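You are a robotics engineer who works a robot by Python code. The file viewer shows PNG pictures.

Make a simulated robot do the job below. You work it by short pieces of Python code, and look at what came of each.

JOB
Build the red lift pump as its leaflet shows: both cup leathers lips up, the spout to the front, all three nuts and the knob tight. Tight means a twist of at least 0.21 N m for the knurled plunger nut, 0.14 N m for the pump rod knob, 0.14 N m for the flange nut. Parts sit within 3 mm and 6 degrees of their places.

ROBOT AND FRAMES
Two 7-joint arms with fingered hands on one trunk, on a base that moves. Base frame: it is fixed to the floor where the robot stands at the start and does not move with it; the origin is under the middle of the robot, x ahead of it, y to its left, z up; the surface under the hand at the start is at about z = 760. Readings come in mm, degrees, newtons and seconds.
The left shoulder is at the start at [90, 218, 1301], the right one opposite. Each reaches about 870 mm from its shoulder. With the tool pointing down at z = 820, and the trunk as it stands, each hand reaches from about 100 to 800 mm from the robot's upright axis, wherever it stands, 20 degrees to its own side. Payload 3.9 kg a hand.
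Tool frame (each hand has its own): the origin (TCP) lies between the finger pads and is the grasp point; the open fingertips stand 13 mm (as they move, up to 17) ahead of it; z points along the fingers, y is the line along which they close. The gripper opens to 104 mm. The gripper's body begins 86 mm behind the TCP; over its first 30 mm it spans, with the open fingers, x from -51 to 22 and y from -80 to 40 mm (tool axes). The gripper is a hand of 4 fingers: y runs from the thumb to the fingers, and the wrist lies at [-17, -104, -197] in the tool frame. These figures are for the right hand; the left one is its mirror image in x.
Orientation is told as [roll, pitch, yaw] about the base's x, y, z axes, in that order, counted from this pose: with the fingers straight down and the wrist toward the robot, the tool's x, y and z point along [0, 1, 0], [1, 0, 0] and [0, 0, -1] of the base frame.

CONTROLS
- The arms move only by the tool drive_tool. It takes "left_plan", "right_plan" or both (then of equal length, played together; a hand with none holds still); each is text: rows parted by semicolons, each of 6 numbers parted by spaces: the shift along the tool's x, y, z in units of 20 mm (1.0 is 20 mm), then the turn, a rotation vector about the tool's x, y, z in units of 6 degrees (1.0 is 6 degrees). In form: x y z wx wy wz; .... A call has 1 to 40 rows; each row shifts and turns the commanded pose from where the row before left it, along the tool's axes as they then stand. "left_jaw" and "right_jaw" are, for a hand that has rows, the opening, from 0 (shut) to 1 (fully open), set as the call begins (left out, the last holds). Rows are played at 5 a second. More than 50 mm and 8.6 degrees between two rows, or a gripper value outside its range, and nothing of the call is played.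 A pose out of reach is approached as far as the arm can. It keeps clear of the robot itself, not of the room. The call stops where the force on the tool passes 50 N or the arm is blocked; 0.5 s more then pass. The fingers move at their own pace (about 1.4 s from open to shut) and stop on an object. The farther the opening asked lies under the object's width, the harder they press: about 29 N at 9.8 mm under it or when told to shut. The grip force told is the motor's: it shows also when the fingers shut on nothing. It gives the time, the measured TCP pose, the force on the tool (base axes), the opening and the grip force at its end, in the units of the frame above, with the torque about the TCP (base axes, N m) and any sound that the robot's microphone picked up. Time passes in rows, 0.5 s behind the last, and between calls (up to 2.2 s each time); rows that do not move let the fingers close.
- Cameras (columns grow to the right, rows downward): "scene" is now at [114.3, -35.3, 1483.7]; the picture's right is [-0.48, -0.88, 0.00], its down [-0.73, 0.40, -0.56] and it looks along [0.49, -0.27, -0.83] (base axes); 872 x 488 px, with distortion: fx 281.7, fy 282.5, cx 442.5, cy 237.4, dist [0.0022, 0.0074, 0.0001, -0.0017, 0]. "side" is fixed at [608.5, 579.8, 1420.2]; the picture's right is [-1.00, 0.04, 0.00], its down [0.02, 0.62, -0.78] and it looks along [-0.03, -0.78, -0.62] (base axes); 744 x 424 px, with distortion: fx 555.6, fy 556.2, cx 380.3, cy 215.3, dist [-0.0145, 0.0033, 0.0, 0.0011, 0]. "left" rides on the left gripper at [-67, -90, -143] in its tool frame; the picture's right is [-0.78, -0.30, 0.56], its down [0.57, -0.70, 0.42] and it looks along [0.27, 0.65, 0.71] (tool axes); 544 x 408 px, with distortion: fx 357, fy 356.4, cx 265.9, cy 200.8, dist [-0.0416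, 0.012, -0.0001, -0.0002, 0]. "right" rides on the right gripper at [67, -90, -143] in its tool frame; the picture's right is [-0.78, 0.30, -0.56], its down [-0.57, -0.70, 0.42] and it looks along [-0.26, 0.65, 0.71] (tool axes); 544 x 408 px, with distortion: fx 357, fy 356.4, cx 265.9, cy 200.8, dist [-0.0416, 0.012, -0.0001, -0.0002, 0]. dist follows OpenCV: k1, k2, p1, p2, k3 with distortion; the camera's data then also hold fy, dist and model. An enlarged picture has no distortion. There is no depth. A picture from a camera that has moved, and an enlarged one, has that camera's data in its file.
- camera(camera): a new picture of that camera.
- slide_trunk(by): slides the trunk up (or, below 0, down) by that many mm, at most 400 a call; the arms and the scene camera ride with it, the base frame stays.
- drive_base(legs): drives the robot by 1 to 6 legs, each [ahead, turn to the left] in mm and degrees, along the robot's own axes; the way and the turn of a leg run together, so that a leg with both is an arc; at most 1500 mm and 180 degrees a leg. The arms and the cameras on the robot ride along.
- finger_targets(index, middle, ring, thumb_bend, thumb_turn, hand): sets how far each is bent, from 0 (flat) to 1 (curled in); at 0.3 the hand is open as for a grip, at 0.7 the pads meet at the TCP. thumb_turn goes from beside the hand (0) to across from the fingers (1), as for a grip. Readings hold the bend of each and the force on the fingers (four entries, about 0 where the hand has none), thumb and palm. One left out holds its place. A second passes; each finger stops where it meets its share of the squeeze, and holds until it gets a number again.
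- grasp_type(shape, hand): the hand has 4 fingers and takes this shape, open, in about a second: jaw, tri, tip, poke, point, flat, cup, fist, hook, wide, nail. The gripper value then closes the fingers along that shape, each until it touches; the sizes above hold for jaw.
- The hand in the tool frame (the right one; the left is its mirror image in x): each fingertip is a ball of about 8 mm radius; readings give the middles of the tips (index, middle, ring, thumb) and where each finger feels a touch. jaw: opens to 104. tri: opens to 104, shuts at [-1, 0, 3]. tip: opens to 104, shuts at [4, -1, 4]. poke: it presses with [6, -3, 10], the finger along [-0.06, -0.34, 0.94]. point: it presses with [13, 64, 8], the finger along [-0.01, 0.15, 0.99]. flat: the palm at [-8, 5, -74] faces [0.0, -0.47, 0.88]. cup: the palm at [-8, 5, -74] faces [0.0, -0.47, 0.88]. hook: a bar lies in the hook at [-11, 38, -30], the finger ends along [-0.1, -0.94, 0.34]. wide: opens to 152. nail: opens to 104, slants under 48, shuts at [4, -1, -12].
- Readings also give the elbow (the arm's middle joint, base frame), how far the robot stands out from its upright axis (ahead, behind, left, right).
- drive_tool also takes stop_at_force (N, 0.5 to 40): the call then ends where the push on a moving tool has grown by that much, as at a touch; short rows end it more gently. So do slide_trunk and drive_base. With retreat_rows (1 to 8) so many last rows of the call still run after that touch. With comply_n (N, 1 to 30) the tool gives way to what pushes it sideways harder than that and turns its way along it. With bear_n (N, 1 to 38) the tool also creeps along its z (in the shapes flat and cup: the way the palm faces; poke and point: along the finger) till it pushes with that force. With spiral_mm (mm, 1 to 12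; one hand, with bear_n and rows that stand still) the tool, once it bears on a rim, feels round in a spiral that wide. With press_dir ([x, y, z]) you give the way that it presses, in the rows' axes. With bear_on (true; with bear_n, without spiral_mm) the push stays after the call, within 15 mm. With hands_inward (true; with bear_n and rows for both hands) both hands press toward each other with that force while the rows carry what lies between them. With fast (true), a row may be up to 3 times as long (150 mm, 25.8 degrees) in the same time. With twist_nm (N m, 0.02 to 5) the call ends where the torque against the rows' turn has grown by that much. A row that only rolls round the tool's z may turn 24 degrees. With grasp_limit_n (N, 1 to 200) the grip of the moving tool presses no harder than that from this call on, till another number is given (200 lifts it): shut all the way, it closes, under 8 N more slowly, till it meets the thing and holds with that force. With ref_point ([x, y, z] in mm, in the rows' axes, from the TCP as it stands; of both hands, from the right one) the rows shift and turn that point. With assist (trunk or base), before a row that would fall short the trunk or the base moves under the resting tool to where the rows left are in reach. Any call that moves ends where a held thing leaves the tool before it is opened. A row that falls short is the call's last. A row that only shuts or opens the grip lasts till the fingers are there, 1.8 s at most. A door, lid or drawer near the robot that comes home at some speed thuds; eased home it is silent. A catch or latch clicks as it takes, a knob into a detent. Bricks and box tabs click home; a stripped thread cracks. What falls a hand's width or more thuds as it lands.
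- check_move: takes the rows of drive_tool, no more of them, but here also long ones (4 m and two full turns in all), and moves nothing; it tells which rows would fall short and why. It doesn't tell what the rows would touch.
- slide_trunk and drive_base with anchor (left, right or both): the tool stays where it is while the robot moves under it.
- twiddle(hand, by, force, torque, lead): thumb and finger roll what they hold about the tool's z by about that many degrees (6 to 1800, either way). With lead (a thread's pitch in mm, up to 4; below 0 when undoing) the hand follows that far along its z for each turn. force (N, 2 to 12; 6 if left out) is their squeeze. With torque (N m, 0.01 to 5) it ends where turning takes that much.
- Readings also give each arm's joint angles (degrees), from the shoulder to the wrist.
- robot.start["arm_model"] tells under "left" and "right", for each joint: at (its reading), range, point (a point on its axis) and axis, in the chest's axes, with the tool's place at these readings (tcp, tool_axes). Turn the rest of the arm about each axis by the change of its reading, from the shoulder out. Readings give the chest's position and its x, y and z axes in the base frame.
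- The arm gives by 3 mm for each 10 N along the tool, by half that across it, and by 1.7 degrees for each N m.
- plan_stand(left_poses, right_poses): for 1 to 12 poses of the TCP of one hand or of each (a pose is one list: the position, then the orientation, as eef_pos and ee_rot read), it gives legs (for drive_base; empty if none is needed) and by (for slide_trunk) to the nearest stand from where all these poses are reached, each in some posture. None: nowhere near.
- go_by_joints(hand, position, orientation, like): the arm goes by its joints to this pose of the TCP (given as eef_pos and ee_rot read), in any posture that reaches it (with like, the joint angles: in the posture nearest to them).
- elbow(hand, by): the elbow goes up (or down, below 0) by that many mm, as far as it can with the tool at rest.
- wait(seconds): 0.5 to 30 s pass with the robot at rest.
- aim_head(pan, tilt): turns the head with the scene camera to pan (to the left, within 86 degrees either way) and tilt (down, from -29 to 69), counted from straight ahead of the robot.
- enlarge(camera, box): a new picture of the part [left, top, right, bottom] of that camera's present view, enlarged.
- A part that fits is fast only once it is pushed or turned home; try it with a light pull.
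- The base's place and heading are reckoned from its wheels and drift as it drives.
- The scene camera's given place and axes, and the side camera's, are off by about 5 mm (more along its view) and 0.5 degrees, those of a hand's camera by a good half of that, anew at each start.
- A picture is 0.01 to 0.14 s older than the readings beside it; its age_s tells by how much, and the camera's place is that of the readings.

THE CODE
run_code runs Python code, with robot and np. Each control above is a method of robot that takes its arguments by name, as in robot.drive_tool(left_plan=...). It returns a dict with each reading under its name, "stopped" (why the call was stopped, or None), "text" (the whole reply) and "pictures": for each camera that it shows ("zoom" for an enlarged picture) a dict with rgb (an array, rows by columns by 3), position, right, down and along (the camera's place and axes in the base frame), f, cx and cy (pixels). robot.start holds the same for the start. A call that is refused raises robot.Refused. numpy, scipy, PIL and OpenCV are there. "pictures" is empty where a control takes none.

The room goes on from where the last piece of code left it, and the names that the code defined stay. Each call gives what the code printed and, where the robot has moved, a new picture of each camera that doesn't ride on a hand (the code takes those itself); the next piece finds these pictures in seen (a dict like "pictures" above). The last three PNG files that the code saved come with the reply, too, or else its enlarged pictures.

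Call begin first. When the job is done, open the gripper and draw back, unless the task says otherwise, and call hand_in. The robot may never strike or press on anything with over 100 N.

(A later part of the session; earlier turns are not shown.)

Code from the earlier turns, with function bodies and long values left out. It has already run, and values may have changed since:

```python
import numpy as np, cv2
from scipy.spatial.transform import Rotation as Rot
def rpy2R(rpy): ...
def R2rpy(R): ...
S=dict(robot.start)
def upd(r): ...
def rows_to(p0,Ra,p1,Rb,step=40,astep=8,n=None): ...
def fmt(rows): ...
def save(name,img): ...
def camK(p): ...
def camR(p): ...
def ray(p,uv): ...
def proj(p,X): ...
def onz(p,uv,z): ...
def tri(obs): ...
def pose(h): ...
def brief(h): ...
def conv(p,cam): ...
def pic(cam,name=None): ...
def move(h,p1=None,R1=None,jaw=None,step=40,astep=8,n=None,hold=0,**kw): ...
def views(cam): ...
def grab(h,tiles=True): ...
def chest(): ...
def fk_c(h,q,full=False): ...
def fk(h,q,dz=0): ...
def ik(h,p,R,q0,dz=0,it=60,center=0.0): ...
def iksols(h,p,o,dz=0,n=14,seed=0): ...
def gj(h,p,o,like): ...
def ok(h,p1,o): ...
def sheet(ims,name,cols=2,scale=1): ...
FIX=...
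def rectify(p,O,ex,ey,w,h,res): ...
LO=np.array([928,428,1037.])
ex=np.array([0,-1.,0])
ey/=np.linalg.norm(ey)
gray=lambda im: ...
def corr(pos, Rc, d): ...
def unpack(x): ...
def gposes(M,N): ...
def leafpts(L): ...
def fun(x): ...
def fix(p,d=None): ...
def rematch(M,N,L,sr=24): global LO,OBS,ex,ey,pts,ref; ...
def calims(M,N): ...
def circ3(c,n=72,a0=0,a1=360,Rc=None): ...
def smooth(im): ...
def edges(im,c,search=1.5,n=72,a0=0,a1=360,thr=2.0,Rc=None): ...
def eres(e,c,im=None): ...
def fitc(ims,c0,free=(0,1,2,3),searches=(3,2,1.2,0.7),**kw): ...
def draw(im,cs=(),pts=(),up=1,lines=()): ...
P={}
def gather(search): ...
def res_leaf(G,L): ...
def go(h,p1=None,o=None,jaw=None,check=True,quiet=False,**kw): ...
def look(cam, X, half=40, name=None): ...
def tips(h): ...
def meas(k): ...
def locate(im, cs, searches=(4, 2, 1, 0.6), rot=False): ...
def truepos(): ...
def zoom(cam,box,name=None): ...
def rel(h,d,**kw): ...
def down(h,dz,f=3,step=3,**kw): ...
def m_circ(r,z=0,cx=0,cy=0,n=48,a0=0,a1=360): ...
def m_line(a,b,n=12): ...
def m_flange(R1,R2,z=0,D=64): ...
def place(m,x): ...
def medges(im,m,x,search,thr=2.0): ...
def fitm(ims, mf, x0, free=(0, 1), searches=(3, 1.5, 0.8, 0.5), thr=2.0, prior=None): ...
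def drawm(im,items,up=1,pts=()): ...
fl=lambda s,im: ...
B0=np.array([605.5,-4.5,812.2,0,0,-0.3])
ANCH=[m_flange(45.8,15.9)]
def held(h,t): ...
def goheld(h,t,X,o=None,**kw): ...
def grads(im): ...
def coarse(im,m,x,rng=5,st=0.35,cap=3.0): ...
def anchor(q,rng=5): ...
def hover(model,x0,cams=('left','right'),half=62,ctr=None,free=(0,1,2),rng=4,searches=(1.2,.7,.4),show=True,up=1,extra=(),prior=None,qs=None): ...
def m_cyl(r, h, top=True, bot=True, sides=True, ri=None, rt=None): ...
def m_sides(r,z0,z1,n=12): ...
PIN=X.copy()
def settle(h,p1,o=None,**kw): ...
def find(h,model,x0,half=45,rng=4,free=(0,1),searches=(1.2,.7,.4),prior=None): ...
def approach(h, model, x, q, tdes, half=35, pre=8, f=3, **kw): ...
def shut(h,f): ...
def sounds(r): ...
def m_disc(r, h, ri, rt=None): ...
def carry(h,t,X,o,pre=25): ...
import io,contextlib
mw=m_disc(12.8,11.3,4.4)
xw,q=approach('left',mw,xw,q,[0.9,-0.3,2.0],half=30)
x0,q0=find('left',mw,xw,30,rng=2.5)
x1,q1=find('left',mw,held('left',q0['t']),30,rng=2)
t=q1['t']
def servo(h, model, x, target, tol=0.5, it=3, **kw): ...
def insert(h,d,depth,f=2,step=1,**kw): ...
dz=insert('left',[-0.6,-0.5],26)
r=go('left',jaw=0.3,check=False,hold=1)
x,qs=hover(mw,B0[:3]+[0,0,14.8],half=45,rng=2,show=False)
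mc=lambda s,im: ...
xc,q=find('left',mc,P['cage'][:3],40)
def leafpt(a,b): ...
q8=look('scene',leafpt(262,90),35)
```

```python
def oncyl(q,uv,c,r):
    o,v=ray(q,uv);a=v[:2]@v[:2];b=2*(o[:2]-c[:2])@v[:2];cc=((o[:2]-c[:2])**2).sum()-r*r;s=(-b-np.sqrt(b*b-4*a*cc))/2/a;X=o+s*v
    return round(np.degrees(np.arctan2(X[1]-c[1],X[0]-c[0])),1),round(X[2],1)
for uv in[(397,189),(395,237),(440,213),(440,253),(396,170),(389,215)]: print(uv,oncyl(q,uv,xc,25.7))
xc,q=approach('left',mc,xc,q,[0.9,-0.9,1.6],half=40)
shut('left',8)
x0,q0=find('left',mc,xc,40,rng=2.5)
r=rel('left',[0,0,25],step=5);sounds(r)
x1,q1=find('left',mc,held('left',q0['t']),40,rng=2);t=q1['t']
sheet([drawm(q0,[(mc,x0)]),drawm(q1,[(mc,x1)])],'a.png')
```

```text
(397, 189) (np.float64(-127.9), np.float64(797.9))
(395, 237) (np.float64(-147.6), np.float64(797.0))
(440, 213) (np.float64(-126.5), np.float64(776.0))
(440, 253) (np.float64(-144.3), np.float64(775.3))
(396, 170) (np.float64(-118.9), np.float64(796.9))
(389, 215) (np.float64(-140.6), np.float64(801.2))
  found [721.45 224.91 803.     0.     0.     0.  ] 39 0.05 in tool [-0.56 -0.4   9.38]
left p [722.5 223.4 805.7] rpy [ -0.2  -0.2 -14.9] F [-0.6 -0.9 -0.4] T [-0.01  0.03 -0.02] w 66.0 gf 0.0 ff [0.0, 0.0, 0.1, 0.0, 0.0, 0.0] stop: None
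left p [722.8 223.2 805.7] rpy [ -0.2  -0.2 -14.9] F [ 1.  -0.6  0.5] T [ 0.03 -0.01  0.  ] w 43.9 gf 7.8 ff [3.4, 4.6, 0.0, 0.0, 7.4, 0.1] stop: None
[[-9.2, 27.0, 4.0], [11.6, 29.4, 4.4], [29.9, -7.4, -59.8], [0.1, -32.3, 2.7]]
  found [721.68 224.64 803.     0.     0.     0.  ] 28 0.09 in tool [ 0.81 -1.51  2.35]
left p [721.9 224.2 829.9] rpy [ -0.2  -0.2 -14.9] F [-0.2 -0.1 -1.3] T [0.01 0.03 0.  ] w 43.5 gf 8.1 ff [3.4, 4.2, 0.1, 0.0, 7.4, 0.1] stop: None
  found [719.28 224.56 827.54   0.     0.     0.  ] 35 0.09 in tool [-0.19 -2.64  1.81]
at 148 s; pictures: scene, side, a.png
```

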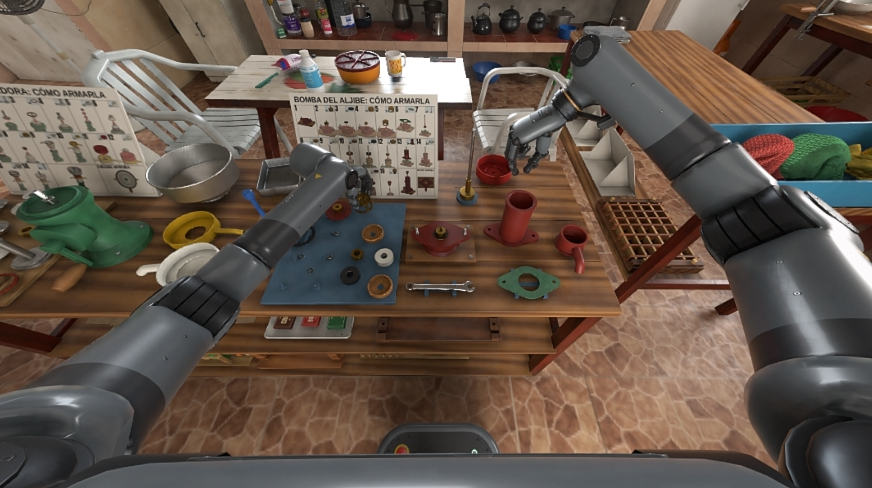

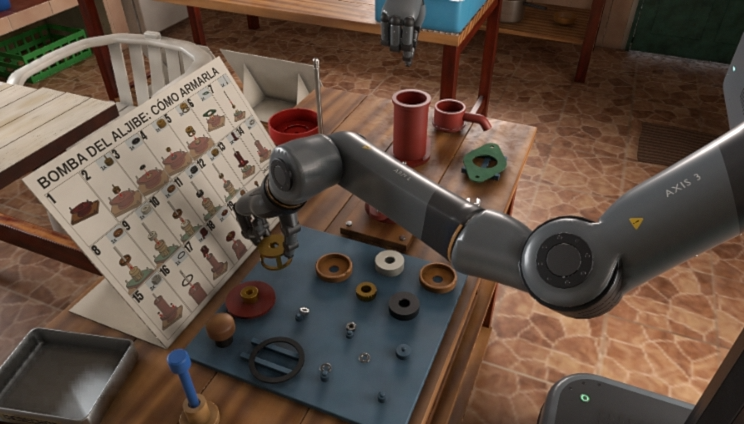

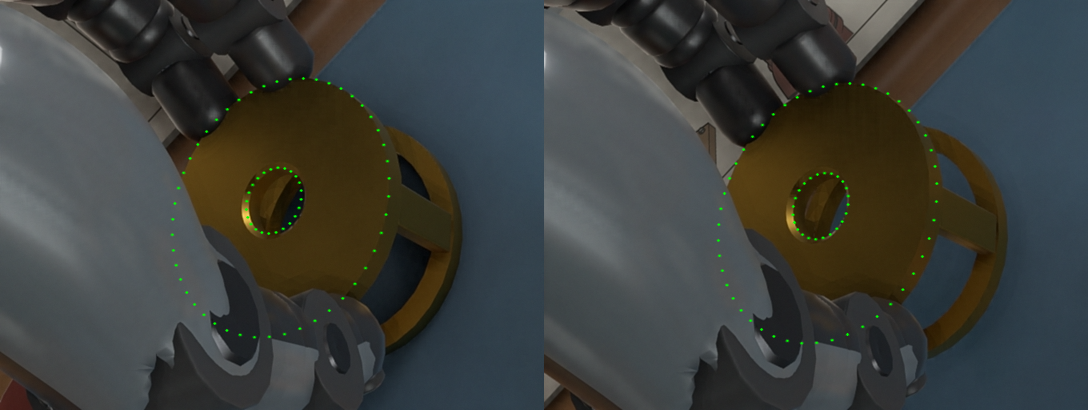

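```python
def mcage(s,im):
    v=im['position']-mcage.at;a=np.degrees(np.arctan2(v[1],v[0]))
    return np.vstack([m_circ(25.8),m_circ(7.4,n=24),m_circ(25.8,-4.3,n=20,a0=a-70,a1=a+70),m_circ(25.8,-32.3,n=30,a0=a-80,a1=a+80)])
mcage.at=B0[:3]
t=np.array([0.8,-1.5,2.3])
go('left',[690,200,905],[0,0,-14],quiet=True)
carry('left',t,B0[:3]+[0,0,32.3+20],[0,0,-14],pre=15)
x,qs=hover(mcage,held('left',t),half=58,rng=4)
x,d=servo('left',mcage,x,B0[:3]+[0,0,32.3+5],half=58,tol=0.4)
```

```text
left p [607.   -5.  868.7] rpy [  0.   -0.4 -13.8] F [ 0.1  0.5 -1.3] T [-0.02  0.01  0.  ] w 43.1 gf 7.8 ff [2.9, 5.2, 0.0, 0.1, 7.5, 0.1] stop: None
  left anch (array([-0. ,  0.6,  1.3]), 74, 0.09) off [-1.68  1.29 54.19] 57 0.13
  right anch (array([-2.2,  0. , -1.2]), 60, 0.04) off [-1.22  0.89 54.19] 78 0.12
  ray miss [0.02, 0.02]  joint off [-1.2   1.38 53.61] [0. 0. 0.] 130 0.13
  err [-0.66  0.33 -0.17] [71, 76] [array([-0.2, -0. ]), array([ 0.1, -0.1])] F [-1.2, 0.0, -1.8]
  err [-0.34 -0.94  0.18] [69, 77] [array([-0.1,  0.1]), array([0.1, 0.2])] F [0.5, 0.0, -1.3]
  err [-0.31 -0.78  0.09] [69, 76] [array([-0.1,  0. ]), array([0.1, 0.1])] F [0.5, 0.0, -1.7]
at 155 s; pictures: scene, side, a.png
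```

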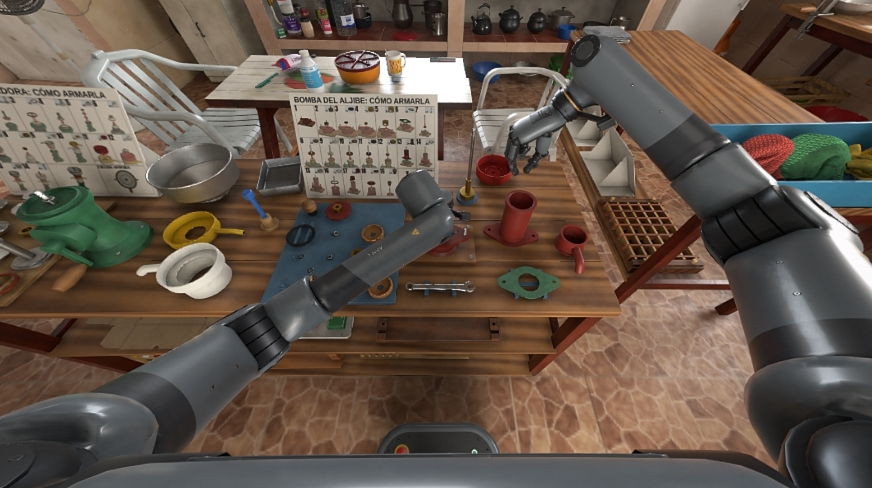

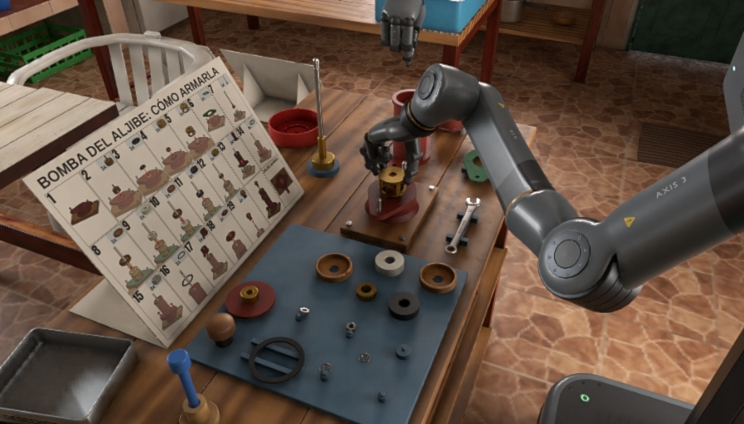

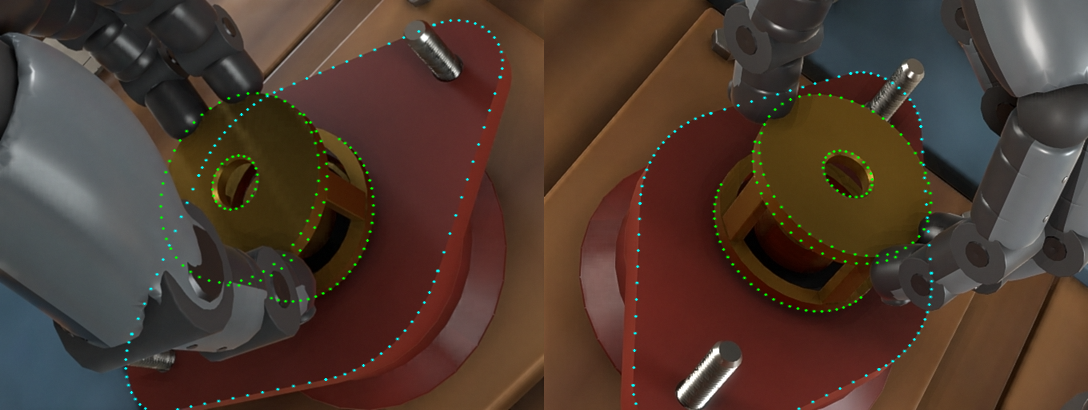

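```python
print(d)
dz=insert('left',[0.2,0.5],9,f=2.5)
x=B0.copy();x[5]=0;x[2]+=32.3;x,qs=hover(mcage,x,half=58,rng=2,show=False)
if np.hypot(*(x[:2]-B0[:2]))<0.8:
    r=go('left',jaw=0.58,check=False,hold=1);sounds(r)
    rel('left',[0,0,45],step=15,hold=1)
x,qs=hover(mcage,x,half=58,rng=2)
```

```text
[ 0.09  0.24 -0.03]
left p [607.8  -6.5 848.4] rpy [  0.   -0.3 -14. ] F [-0.7 -0.2  0.7] T [-0.04 -0.04 -0.02] w 43.4 gf 7.5 ff [2.9, 5.3, 0.0, 0.1, 7.7, 0.1] stop: stopped in row 8 (left hand): the force on the tool changed by as much as was asked; the commanded pose now lies on the row's line, as far along as the tool got
went 4.0
  left anch (array([-1.2,  0.4, -0.2]), 69, 0.07) off [ 0.59 -0.13 32.3 ] 52 0.13
  right anch (array([-2.2,  0. , -1.2]), 79, 0.05) off [ 0.35  0.59 32.3 ] 62 0.13
  ray miss [0.14, 0.14]  joint off [ 0.13 -0.26 33.4 ] [0. 0. 0.] 128 0.12
left p [608.   -6.5 848.2] rpy [  0.   -0.3 -14. ] F [-0.3  0.2  0. ] T [ 0.03 -0.01  0.02] w 60.6 gf 0.1 ff [0.0, 0.0, 0.1, 0.0, 0.0, 0.1] stop: None
left p [608.2  -5.3 890.8] rpy [  0.   -0.3 -14. ] F [-0.3 -0.3  0.5] T [-0.03  0.01 -0.01] w 60.7 gf 0.0 ff [0.1, 0.0, 0.0, 0.0, 0.0, 0.0] stop: None
  left anch (array([-2. ,  1.7, -0. ]), 75, 0.07) off [ 0.06 -0.26 33.4 ] 74 0.09
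  right anch (array([-2.2, -0. , -1.2]), 91, 0.04) off [ 0.32 -0.32 33.4 ] 79 0.09
  ray miss [0.08, 0.08]  joint off [ 0.18 -0.22 33.25] [0. 0. 0.] 152 0.11
at 160 s; pictures: scene, side, a.png
```

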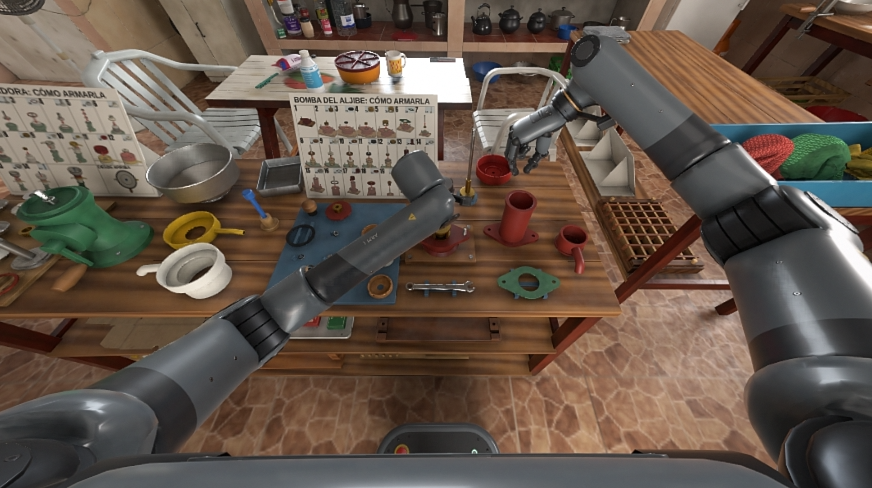

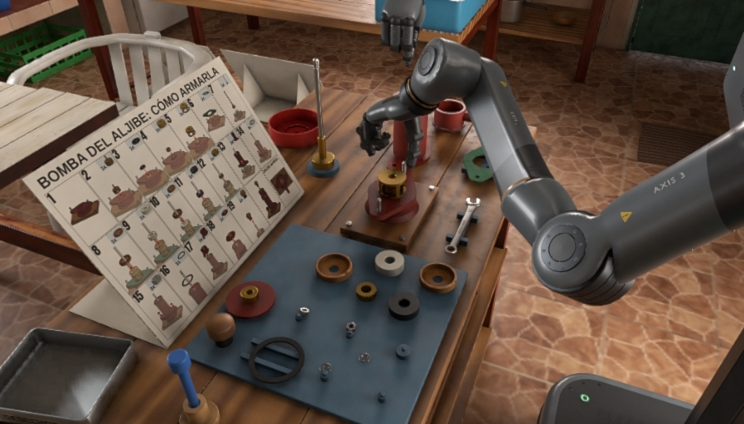

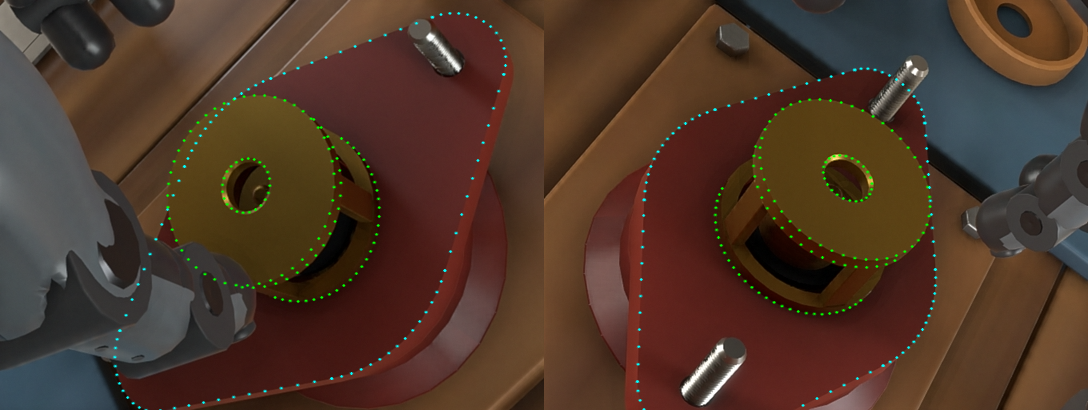

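```python
CAGE=x.copy()
go('right',[520,-230,1000],[0,0,20],quiet=True)
go('left',[600,100,980],[0,0,-50],quiet=True);go('left',[650,175,990],[0,0,-90],jaw=0.15)
upd(robot.grasp_type(shape='tri',hand='right'))
settle('right',[480,-230,900],[0,0,0]);settle('right',[480,-230,835],[0,0,0]);print(S['right_fingertips'],S['right_joint angles'])
mg=lambda s,im: np.vstack([m_flange(s[0],s[1]),m_circ(s[2]),m_circ(s[3],0,0,64,n=16),m_circ(s[3],0,0,-64,n=16)])
xg,q=find('right',mg,[480.4,-229.6,775,0,0,0,45.8,15.9,26.8,4.5],75,free=(0,1,5,6,7,8,9),searches=(2,1.2,.7,.4))
sheet([drawm(q,[(mg,xg)]),look('left',[480,-230,772],50)['rgb']],'a.png')
```

```text
left p [649.4 174.3 989.3] rpy [  0.   -0.6 -89.9] F [ 0.3 -0.4 -0.4] T [-0.02  0.05 -0.01] w 15.8 gf 0.0 ff [0.0, 0.0, 0.0, 0.0, 0.0, 0.0] stop: None
right p [ 480.6 -230.1  901. ] rpy [0.  0.  0.1] F [-0.4  0.7 -0.1] T [-0.01 -0.02  0.  ] w 102.7 gf 0.1 ff [0.0, 0.0, 0.0, 0.0, 0.0, 0.1] stop: None
right p [ 479.5 -230.5  833.6] rpy [ 0.2  0.1 -0.4] F [ 0.3  0.7 -0.2] T [-0.04  0.02  0.03] w 102.6 gf 0.2 ff [0.2, 0.0, 0.1, 0.1, 0.1, 0.0] stop: None
[[12.1, 54.7, 4.1], [-10.8, 59.7, 4.7], [-29.9, -7.4, -54.0], [0.2, -59.7, 1.2]] [9.6, 69.4, -46.8, 128.0, 14.8, -59.3, 70.3]
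  found [ 481.5  -228.6   775.      0.      0.     -0.16   46.53   16.6    26.61    4.21] 89 0.12 in tool [ 2.07  1.48 59.31]
at 169 s; pictures: scene, side, a.png
```

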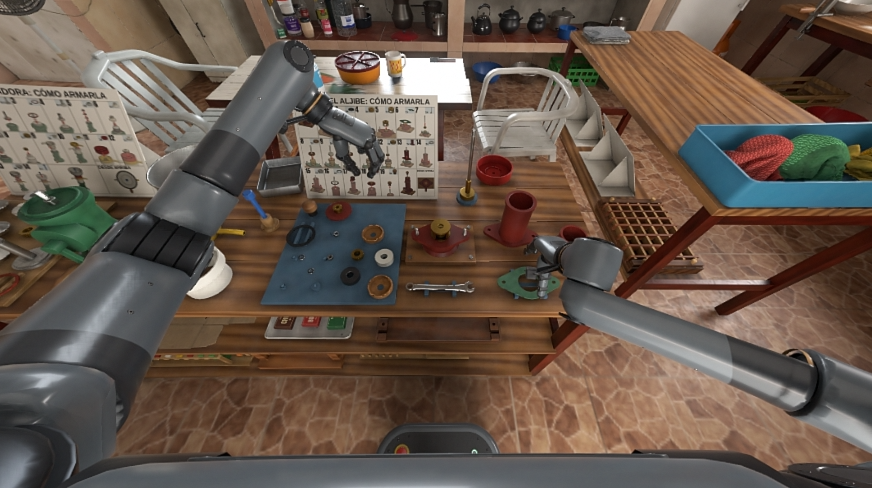

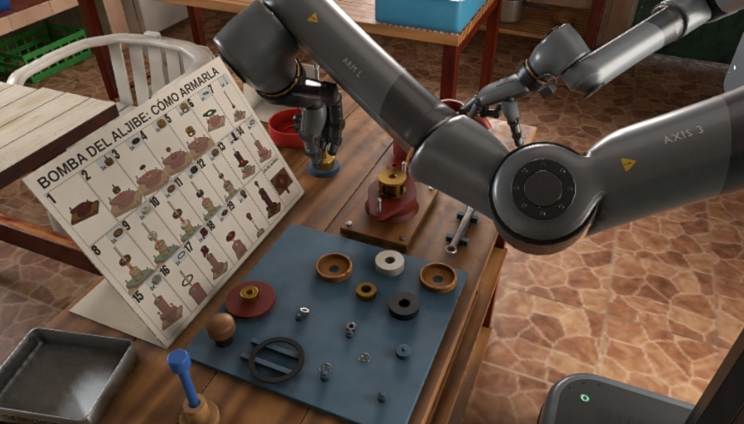

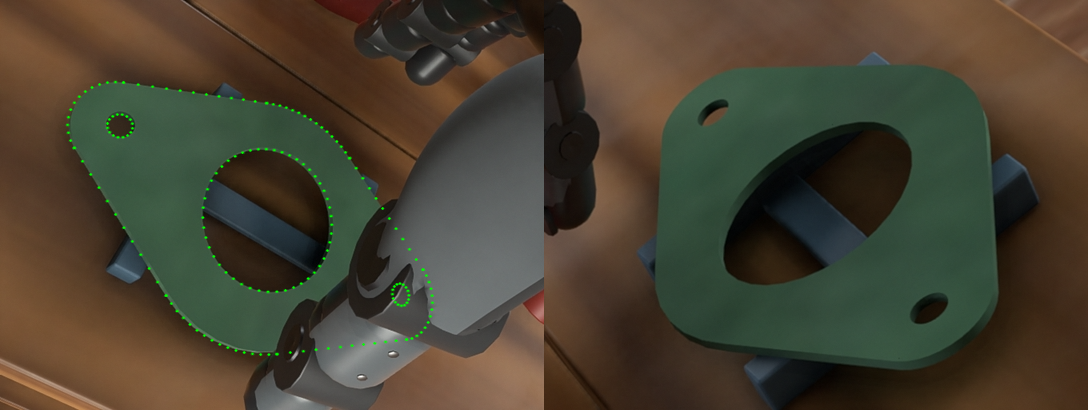

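```python
def m_plate(R1,R2,h,rc,rh):
    def F(s,im):
        top=m_flange(R1,R2);v=im['position']-F.at;v2=v[:2]/np.linalg.norm(v[:2])
        nrm=np.c_[top[:,4],-top[:,3]];nrm*=np.sign((nrm*top[:,:2]).sum(1))[:,None]
        bot=top[nrm@v2>0.3].copy();bot[:,2]-=h
        a=np.degrees(np.arctan2(v[1],v[0]));o=[top,bot,m_circ(rh,0,0,64,n=16),m_circ(rh,0,0,-64,n=16)]
        if rc: o+=[m_circ(rc),m_circ(rc,-h,n=16,a0=a+120,a1=a+240)]
        return np.vstack(o)
    F.at=B0[:3];return F
mg=m_plate(45.9,16,3,27,4.5)
go('right',jaw=1.0,check=False,hold=2);print(S['right_fingertips'])
xg,q=find('right',mg,xg[:6],75,free=(0,1,5))
xg,q=approach('right',mg,xg,q,[-0.5,-1.5,1.9],half=70,pre=12,free=(0,1,5))
print(S['right_fingertips'])
shut('right',8)
x0,q0=find('right',mg,xg,70,rng=2.5,free=(0,1,5))
r=rel('right',[0,0,25],step=5);sounds(r)
x1,q1=find('right',mg,np.r_[held('right',q0['t']),x0[3:]],70,rng=2,free=(0,1,5));t=q1['t']
ql=look('left',x1[:3],50)
sheet([drawm(q1,[(mg,x1)]),drawm(ql,[(mg,x1)])],'a.png')
```

```text
right p [ 479.5 -230.5  833.4] rpy [ 0.2  0.1 -0.4] F [-0.3 -0.8  0. ] T [ 0.01 -0.02 -0.01] w 102.6 gf 0.0 ff [0.0, 0.1, 0.1, 0.1, 0.1, 0.0] stop: None
[[12.1, 54.7, 4.1], [-10.8, 59.7, 4.7], [-29.9, -7.4, -54.0], [0.2, -59.7, 1.2]]
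  found [ 481.86 -228.46  775.      0.      0.     -0.22] 147 0.13 in tool [ 2.24  1.92 59.14]
  found [ 481.9  -228.93  775.      0.      0.     -0.3 ] 93 0.17 in tool [ 1.75 -0.78 13.36]
right p [ 482.6 -227.1  777.2] rpy [ 0.2  0.1 -0.4] F [-0.3 -0.7 -0.8] T [0.   0.02 0.03] w 102.6 gf 0.1 ff [0.0, 0.0, 0.1, 0.0, 0.1, 0.1] stop: None
[[12.1, 54.7, 4.1], [-10.8, 59.7, 4.7], [-29.9, -7.4, -54.0], [0.2, -59.7, 1.2]]
right p [ 482.1 -226.5  778. ] rpy [ 0.2  0.1 -0.4] F [ 0.4 -0.2  0.4] T [-0.01  0.01 -0.04] w 89.4 gf 8.0 ff [2.5, 3.1, 0.1, 0.1, 5.8, 0.0] stop: None
[[11.3, 50.4, 5.2], [-11.2, 49.8, 4.4], [-30.8, -6.9, -56.6], [0.4, -51.8, 3.1]]
  found [ 481.2  -228.61  775.      0.      0.      0.48] 95 0.13 in tool [-2.1  -0.63  3.1 ]
right p [ 483.  -228.1  802.5] rpy [ 0.2  0.1 -0.4] F [-1.  -0.4 -0.8] T [0.01 0.   0.02] w 89.0 gf 8.3 ff [3.5, 3.8, 0.0, 0.1, 7.2, 0.1] stop: None
  found [ 481.31 -230.64  799.39    0.      0.      1.96] 93 0.12 in tool [-2.83 -1.61  2.69]
at 175 s; pictures: scene, side, a.png
```

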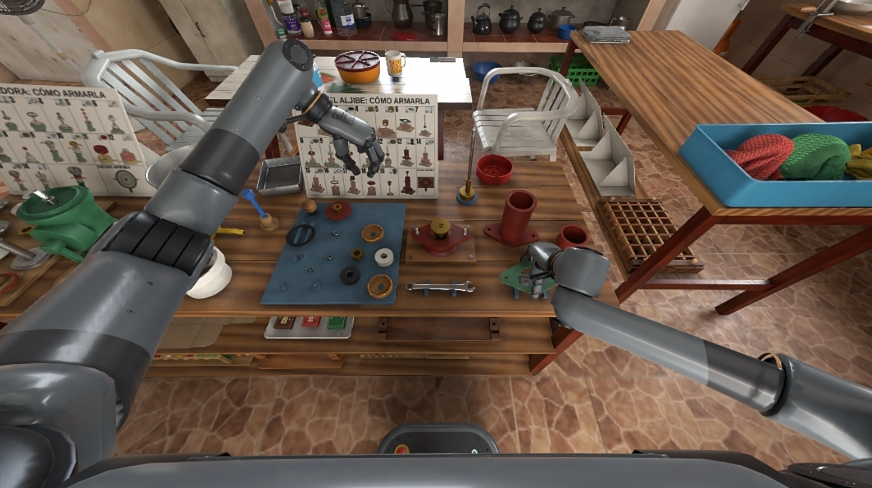

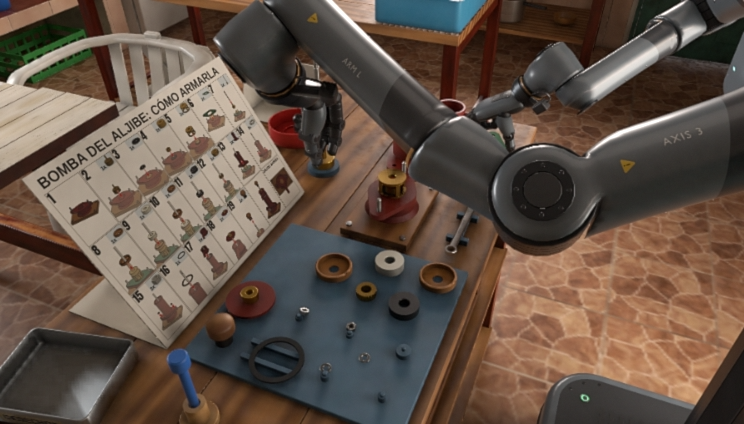

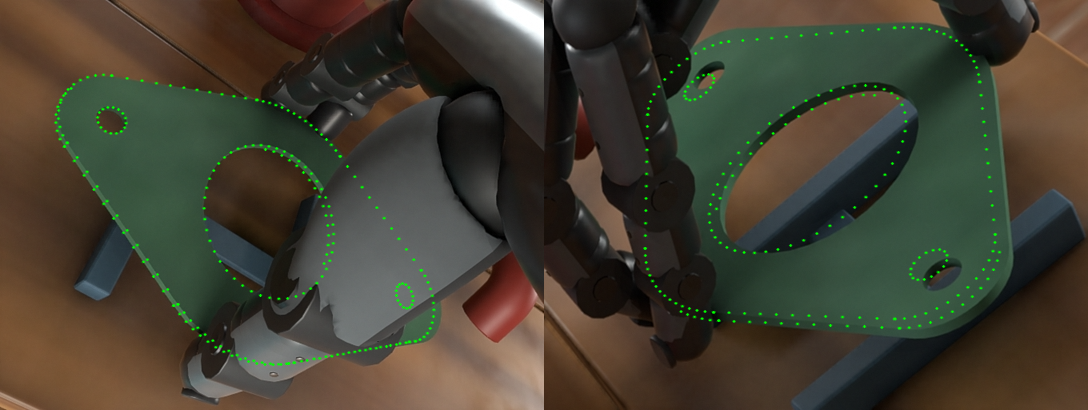

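```python
go('right',[480,-228,875],[0,0,0],quiet=True);go('right',[490,-5,875],[0,0,0],quiet=True)
mg.at=B0[:3]
carry('right',t,B0[:3]+[0,0,47],[0,0,-1.5],pre=15);print(S['right_joint angles'])
x,qs=hover(mg,np.r_[held('right',t),0,0,0],half=80,rng=5,free=(0,1,2,3,4,5),searches=(3,2,1.2,.7,.4))
```

```text
right p [608.1  -4.5 862.3] rpy [-0.1  0.  -1.3] F [-0.   0.1  1. ] T [ 0.01 -0.03  0.  ] w 89.9 gf 7.9 ff [3.0, 3.6, 0.0, 0.0, 6.4, 0.1] stop: None
[44.6, 26.7, -60.5, 94.1, 16.7, -78.0, 71.1]
  left anch (array([ 1.6, -1.1,  1.3]), 79, 0.05) off [ 0.05 -0.24 47.42] 70 0.22
  right anch (array([-0.6, -1.1, -0.7]), 43, 0.08) off [-1.21 -2.37 47.42] 56 0.25
  ray miss [0.25, 0.25]  joint off [ 0.07 -2.55 47.48] [-2.99 -0.53 -0.18] 284 0.12
at 181 s; pictures: scene, side, a.png
```

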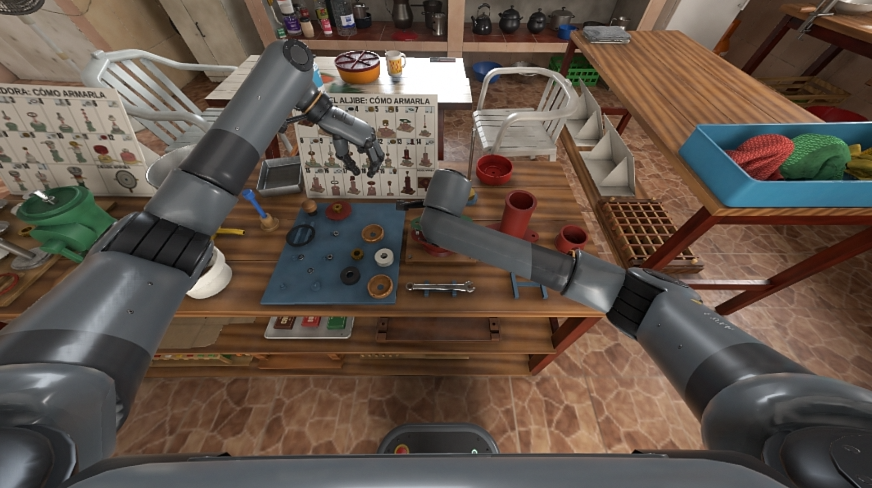

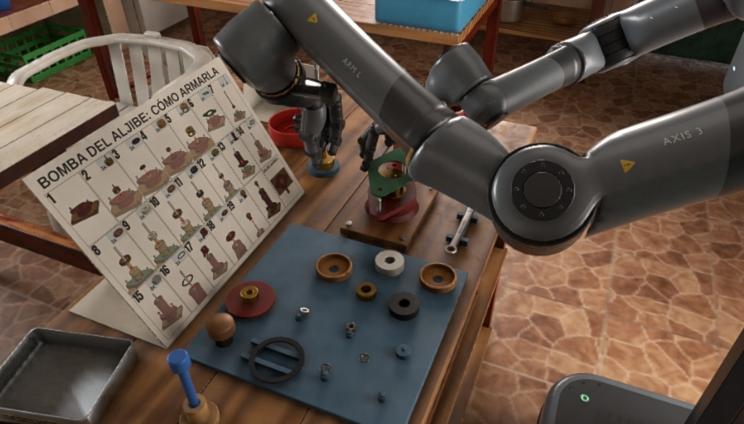

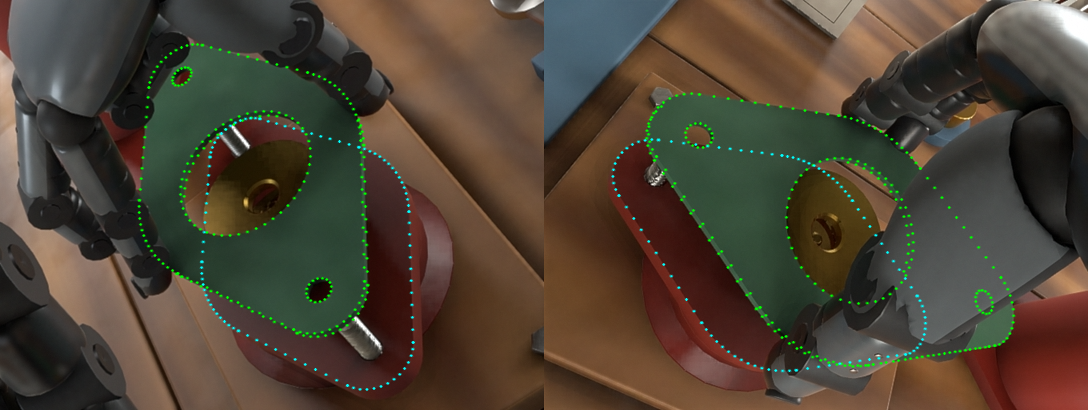

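```python
def align(h,x,target,rot=(0,0,0),**kw):
    # turn and shift the hand so that the held thing goes from pose x to target
    p,R=pose(h);dR=Rot.from_rotvec(np.radians(rot)).as_matrix()@Rot.from_rotvec(np.radians(x[3:6])).as_matrix().T
    go(h,np.array(target,float)+dR@(p-x[:3]),dR@R,check=False,quiet=True,hold=1,step=4,astep=2,**kw)
    y=x.copy();y[:3]=target;y[3:6]=rot;return y
kw=dict(half=80,free=(0,1,2,3,4,5),searches=(1.5,.8,.4))
x=align('right',x,B0[:3]+[0,0,41],(0,0,-0.3));x,qs=hover(mg,x,rng=2.5,**kw)
x,d=servo('right',mg,x,B0[:3]+[0.1,-0.1,39],tol=0.4,it=2,**kw);print(x,d)
dz=insert('right',d,8.5,f=2)
x[2]-=dz;x,qs=hover(mg,x,rng=2.5,**kw)
```

```text
left anch (array([ 1.6, -1.4,  0.6]), 64, 0.06) off [-0.04 -0.46 41.  ] 135 0.16
  right anch (array([ 1.3, -0.7, -0.8]), 36, 0.08) off [ 0.03 -0.07 41.  ] 89 0.18
  ray miss [0.09, 0.09]  joint off [-0.16 -0.3  41.  ] [ 0.29  0.15 -0.5 ] 255 0.11
  err [ 0.27  0.47 -0.06] [62, 42] [array([ 0.1, -0. ]), array([-0. ,  0.1])] F [0.3, 0.9, -0.3]
  err [-0.45  0.44  0.94] [63, 38] [array([ 0.1, -0.8]), array([-0.5,  0.3])] F [-0.9, -0.1, -0.4]
[605.15  -4.16 852.14   0.75  -0.2   -0.57] [ 0.2  -0.19 -0.41]
right p [605.5  -0.2 847.6] rpy [ 2.9  0.6 -1.7] F [-0.3 -0.7  0.3] T [-0.01 -0.02  0.02] w 89.1 gf 7.7 ff [1.8, 4.2, 0.1, 0.1, 6.0, 0.0] stop: None
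went 8.0
  left anch (array([ 1.6, -1.8,  0.1]), 62, 0.06) off [-0.48 -0.37 31.94] 103 0.18
  right anch (array([ 0. , -0.6, -0.6]), 36, 0.07) off [-0.03  0.56 31.94] 95 0.15
  ray miss [0.13, 0.13]  joint off [-0.58  0.7  32.37] [ 1.71  1.1  -0.32] 279 0.1
at 186 s; pictures: scene, side, a.png
```

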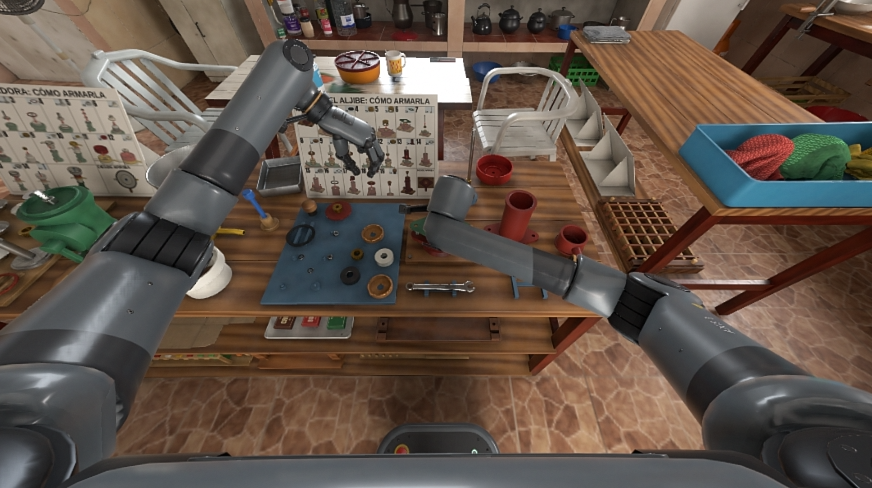

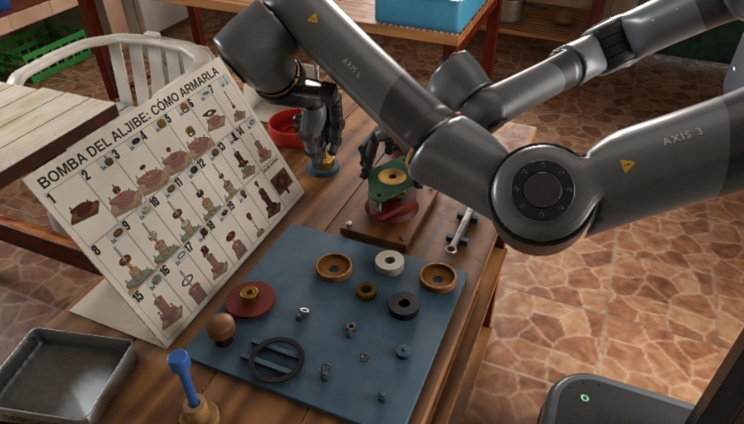

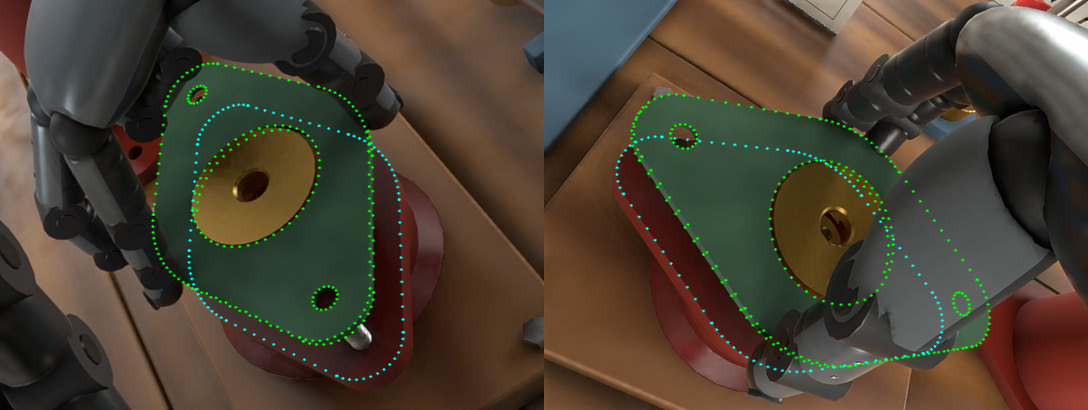

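```python
x=align('right',x,B0[:3]+[0,0,30.5],(0,0,-0.3));x,qs=hover(mg,x,rng=2.5,show=False,**kw)
d=(B0[:3]-x[:3])*0.6
dz=insert('right',d,28,f=2)
x[2]-=dz;x,qs=hover(mg,x,rng=2.5,**kw)
```

```text
left anch (array([ 1.7, -1.6,  0.3]), 61, 0.04) off [ 0.    0.36 30.5 ] 92 0.18
  right anch (array([-1.6, -1.4,  0. ]), 34, 0.13) off [ 0.17  0.57 30.5 ] 50 0.26
  ray miss [0.02, 0.02]  joint off [-0.33  0.82 30.82] [ 0.43  0.41 -0.71] 193 0.14
right p [608.2  -1.3 817.3] rpy [ 1.2 -0.3 -1.6] F [-1.3 -0.6  0.4] T [-0.01  0.08 -0.02] w 88.0 gf 8.1 ff [0.6, 4.3, 0.0, 0.0, 5.9, 0.1] stop: None
went 28.0
  left anch (array([ 0.3, -0.5, -0.2]), 47, 0.16) off [-0.63  1.37  2.82] 88 0.23
  right anch (array([-3.9, -1.8, -0.4]), 41, 0.1) off [-1.99 -0.37  2.82] 76 0.19
  ray miss [0.25, 0.25]  joint off [-0.26 -0.35  0.44] [-0.07 -0.24 -0.26] 187 0.15
at 192 s; pictures: scene, side, a.png
```

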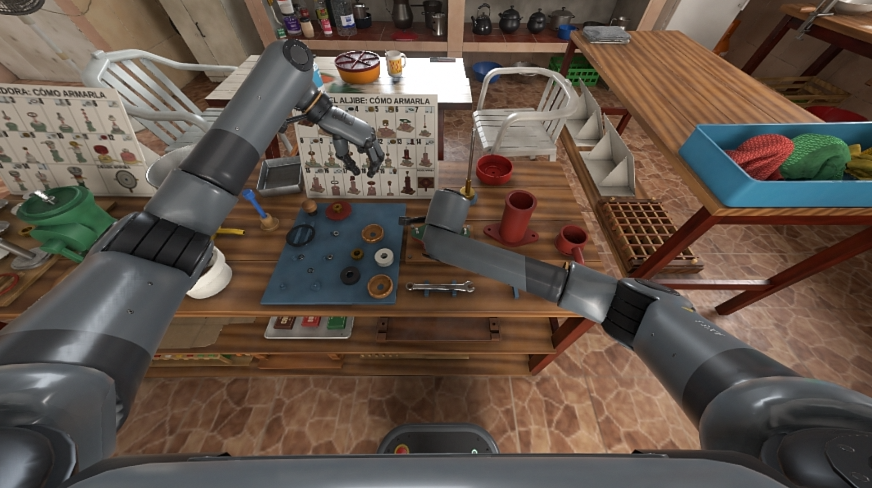

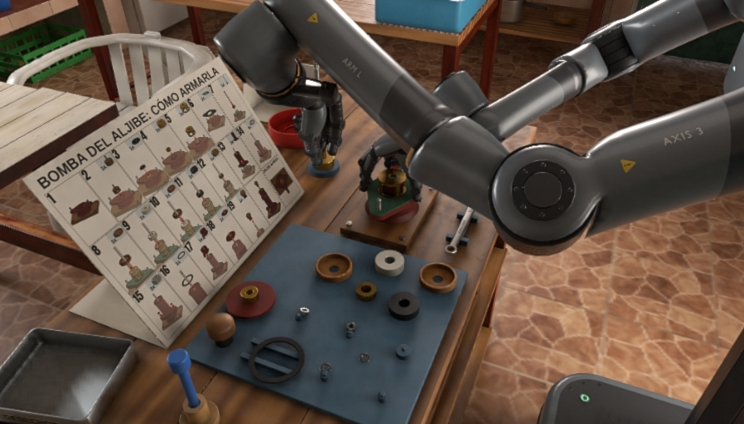

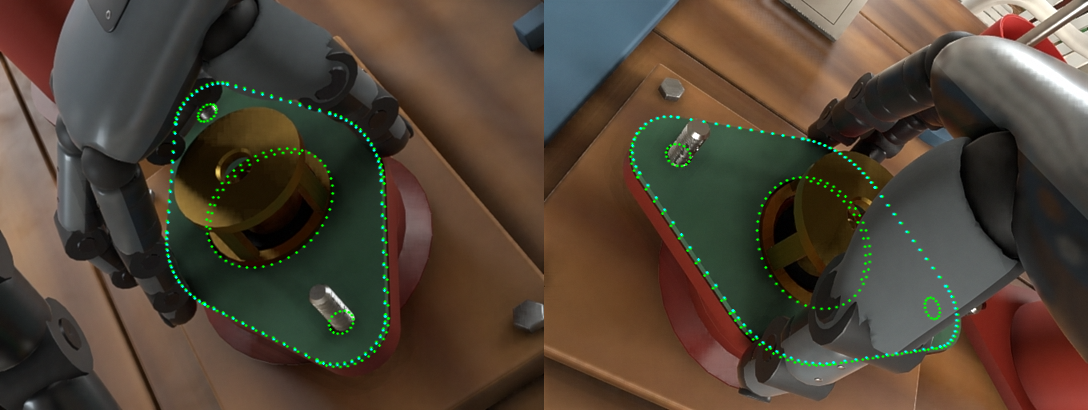

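```python
r=go('right',jaw=1.0,check=False,hold=2);sounds(r)
rel('right',[0,0,30],step=4,stop_at_force=3);rel('right',[0,0,45],step=15,hold=1)
ANCH[0]=np.vstack([m_flange(45.9,16,3)])
def mstack(s,im):
    v=im['position']-B0[:3];v2=v[:2]/np.linalg.norm(v[:2]);top=m_flange(45.9,16,3)
    nrm=np.c_[top[:,4],-top[:,3]];nrm*=np.sign((nrm*top[:,:2]).sum(1))[:,None]
    b=top[nrm@v2>0.3].copy();b[:,2]=0
    return np.vstack([top,b])
ANCH[0]=mstack
x,qs=hover(mcage,CAGE,half=80,rng=2,show=False);CAGE=x
ms=m_sides(4,6,21,10)
STUD={}
for k,sg in(('L',1),('R',-1)):
    ms.at=B0[:3]+[0.33*sg,64*sg,0];STUD[k]=fitm(qs,ms,np.r_[ms.at,0,0,0,3.9],free=(0,1,6),searches=(1.2,.6,.4));print(k,STUD[k])
sheet([drawm(q,[(mcage,x),(mstack,B0)]) for q in qs],'a.png')
```

```text
right p [608.3  -1.3 816.9] rpy [ 1.2 -0.3 -1.6] F [-0.1 -0.5  0. ] T [ 0.04 -0.02 -0.03] w 104.1 gf 0.1 ff [0.1, 0.0, 0.0, 0.0, 0.0, 0.0] stop: None
right p [607.    0.7 847.7] rpy [ 1.2 -0.3 -1.6] F [ 0.3 -0.2 -0.5] T [-0.02 -0.02  0.01] w 104.1 gf 0.1 ff [0.0, 0.0, 0.1, 0.1, 0.1, 0.1] stop: None
right p [607.4  -0.8 892.6] rpy [ 1.2 -0.3 -1.6] F [-0.4  0.6 -0.4] T [ 0.02  0.02 -0.01] w 104.1 gf 0.0 ff [0.1, 0.0, 0.0, 0.0, 0.0, 0.0] stop: None
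  left anch (array([ 1. , -0.9,  1.5]), 96, 0.16) off [-0.26  0.48 33.25] 53 0.16
  right anch (array([-0. , -1. , -1.5]), 94, 0.11) off [-0.53  0.6  33.25] 54 0.24
  ray miss [0.12, 0.12]  joint off [-0.59  0.69 33.56] [0. 0. 0.] 103 0.22
L (array([605.16,  59.62, 812.2 ,   0.  ,   0.  ,   0.  ,   4.07]), 38, 0.04)
code32:6: RuntimeWarning: invalid value encountered in arccos
  v=im['position']-F.at;a=np.arctan2(v[1],v[0]);b=np.arccos(rr/np.hypot(v[0],v[1]))
Traceback (most recent call last):
  File "code48", line 14, in <module>
    ms.at=B0[:3]+[0.33*sg,64*sg,0];STUD[k]=fitm(qs,ms,np.r_[ms.at,0,0,0,3.9],free=(0,1,6),searches=(1.2,.6,.4));print(k,STUD[k])
                                           ~~~~^^^^^^^^^^^^^^^^^^^^^^^^^^^^^^^^^^^^^^^^^^^^^^^^^^^^^^^^^^^^^^^^
  File "code27", line 33, in fitm
    E=[medges(im,F(x[6:],im),x,s,thr) for im in ims];E=[e for e in E if len(e['i'])>5]
       ~~~~~~^^^^^^^^^^^^^^^^^^^^^^^^
  File "code27", line 18, in medges
    k=max(2,int(np.ceil(search*sc_*2)));s=np.arange(-k-2,k+3)*0.5
            ~~~^^^^^^^^^^^^^^^^^^^^^^^
ValueError: cannot convert float NaN to integer
at 197 s; pictures: scene, side, 426_zoom.png, 427_zoom.png
```

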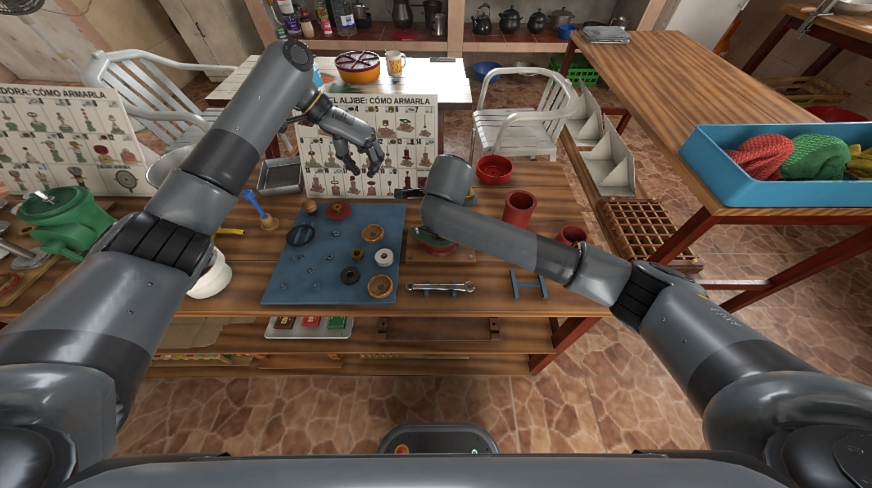

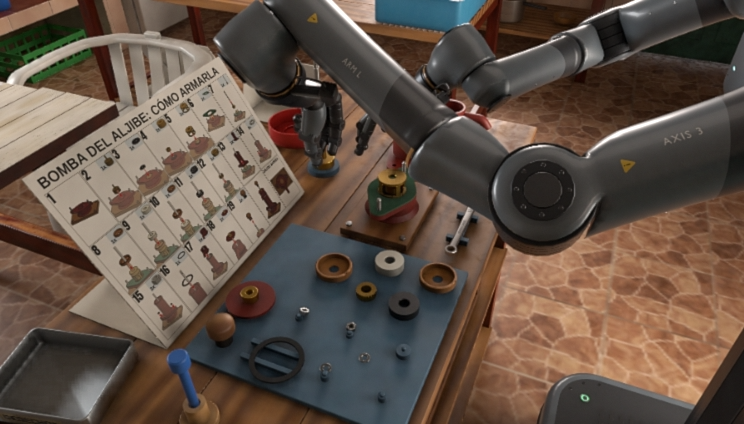

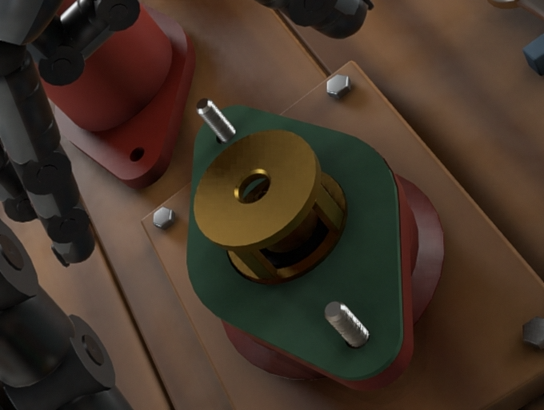

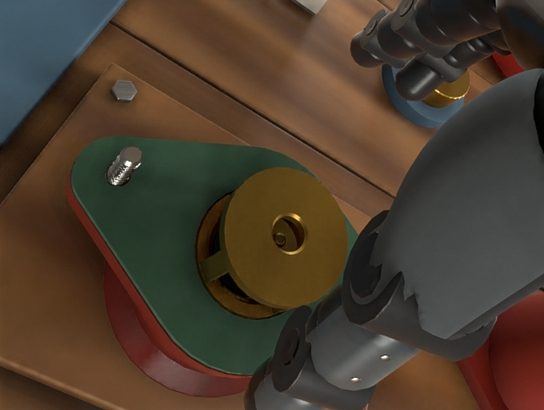

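```python
go('right',[600,-40,1060],[0,0,20],jaw=0.35,quiet=True)
print(ok('right',[793,-90,990],[0,0,30]))
settle('right',[780,-92,1060],[0,0,30]);print(S['right_joint angles'],S['chest position'])
qr=look('right',[793,-90,1000],30);ql=look('left',[793,-90,1000],40);qc=look('scene',[793,-90,990],30);qb=look('left',[793,-90,800],45)
sheet([qr['rgb'],ql['rgb'],cv2.resize(qc['rgb'],(544,304)),qb['rgb']],'a.png')
```

```text
True
right p [ 778.7  -90.4 1059.5] rpy [ 0.1 -0.1 29.8] F [ 0.4  0.3 -0.1] T [ 0.02 -0.    0.02] w 36.5 gf 0.2 ff [0.1, 0.0, 0.1, 0.0, 0.0, 0.0] stop: None
[73.4, 28.2, -41.8, 56.5, 61.0, -68.1, 4.6] [-0.0, -0.8, 1210.0]
at 200 s; pictures: scene, side, a.png
```

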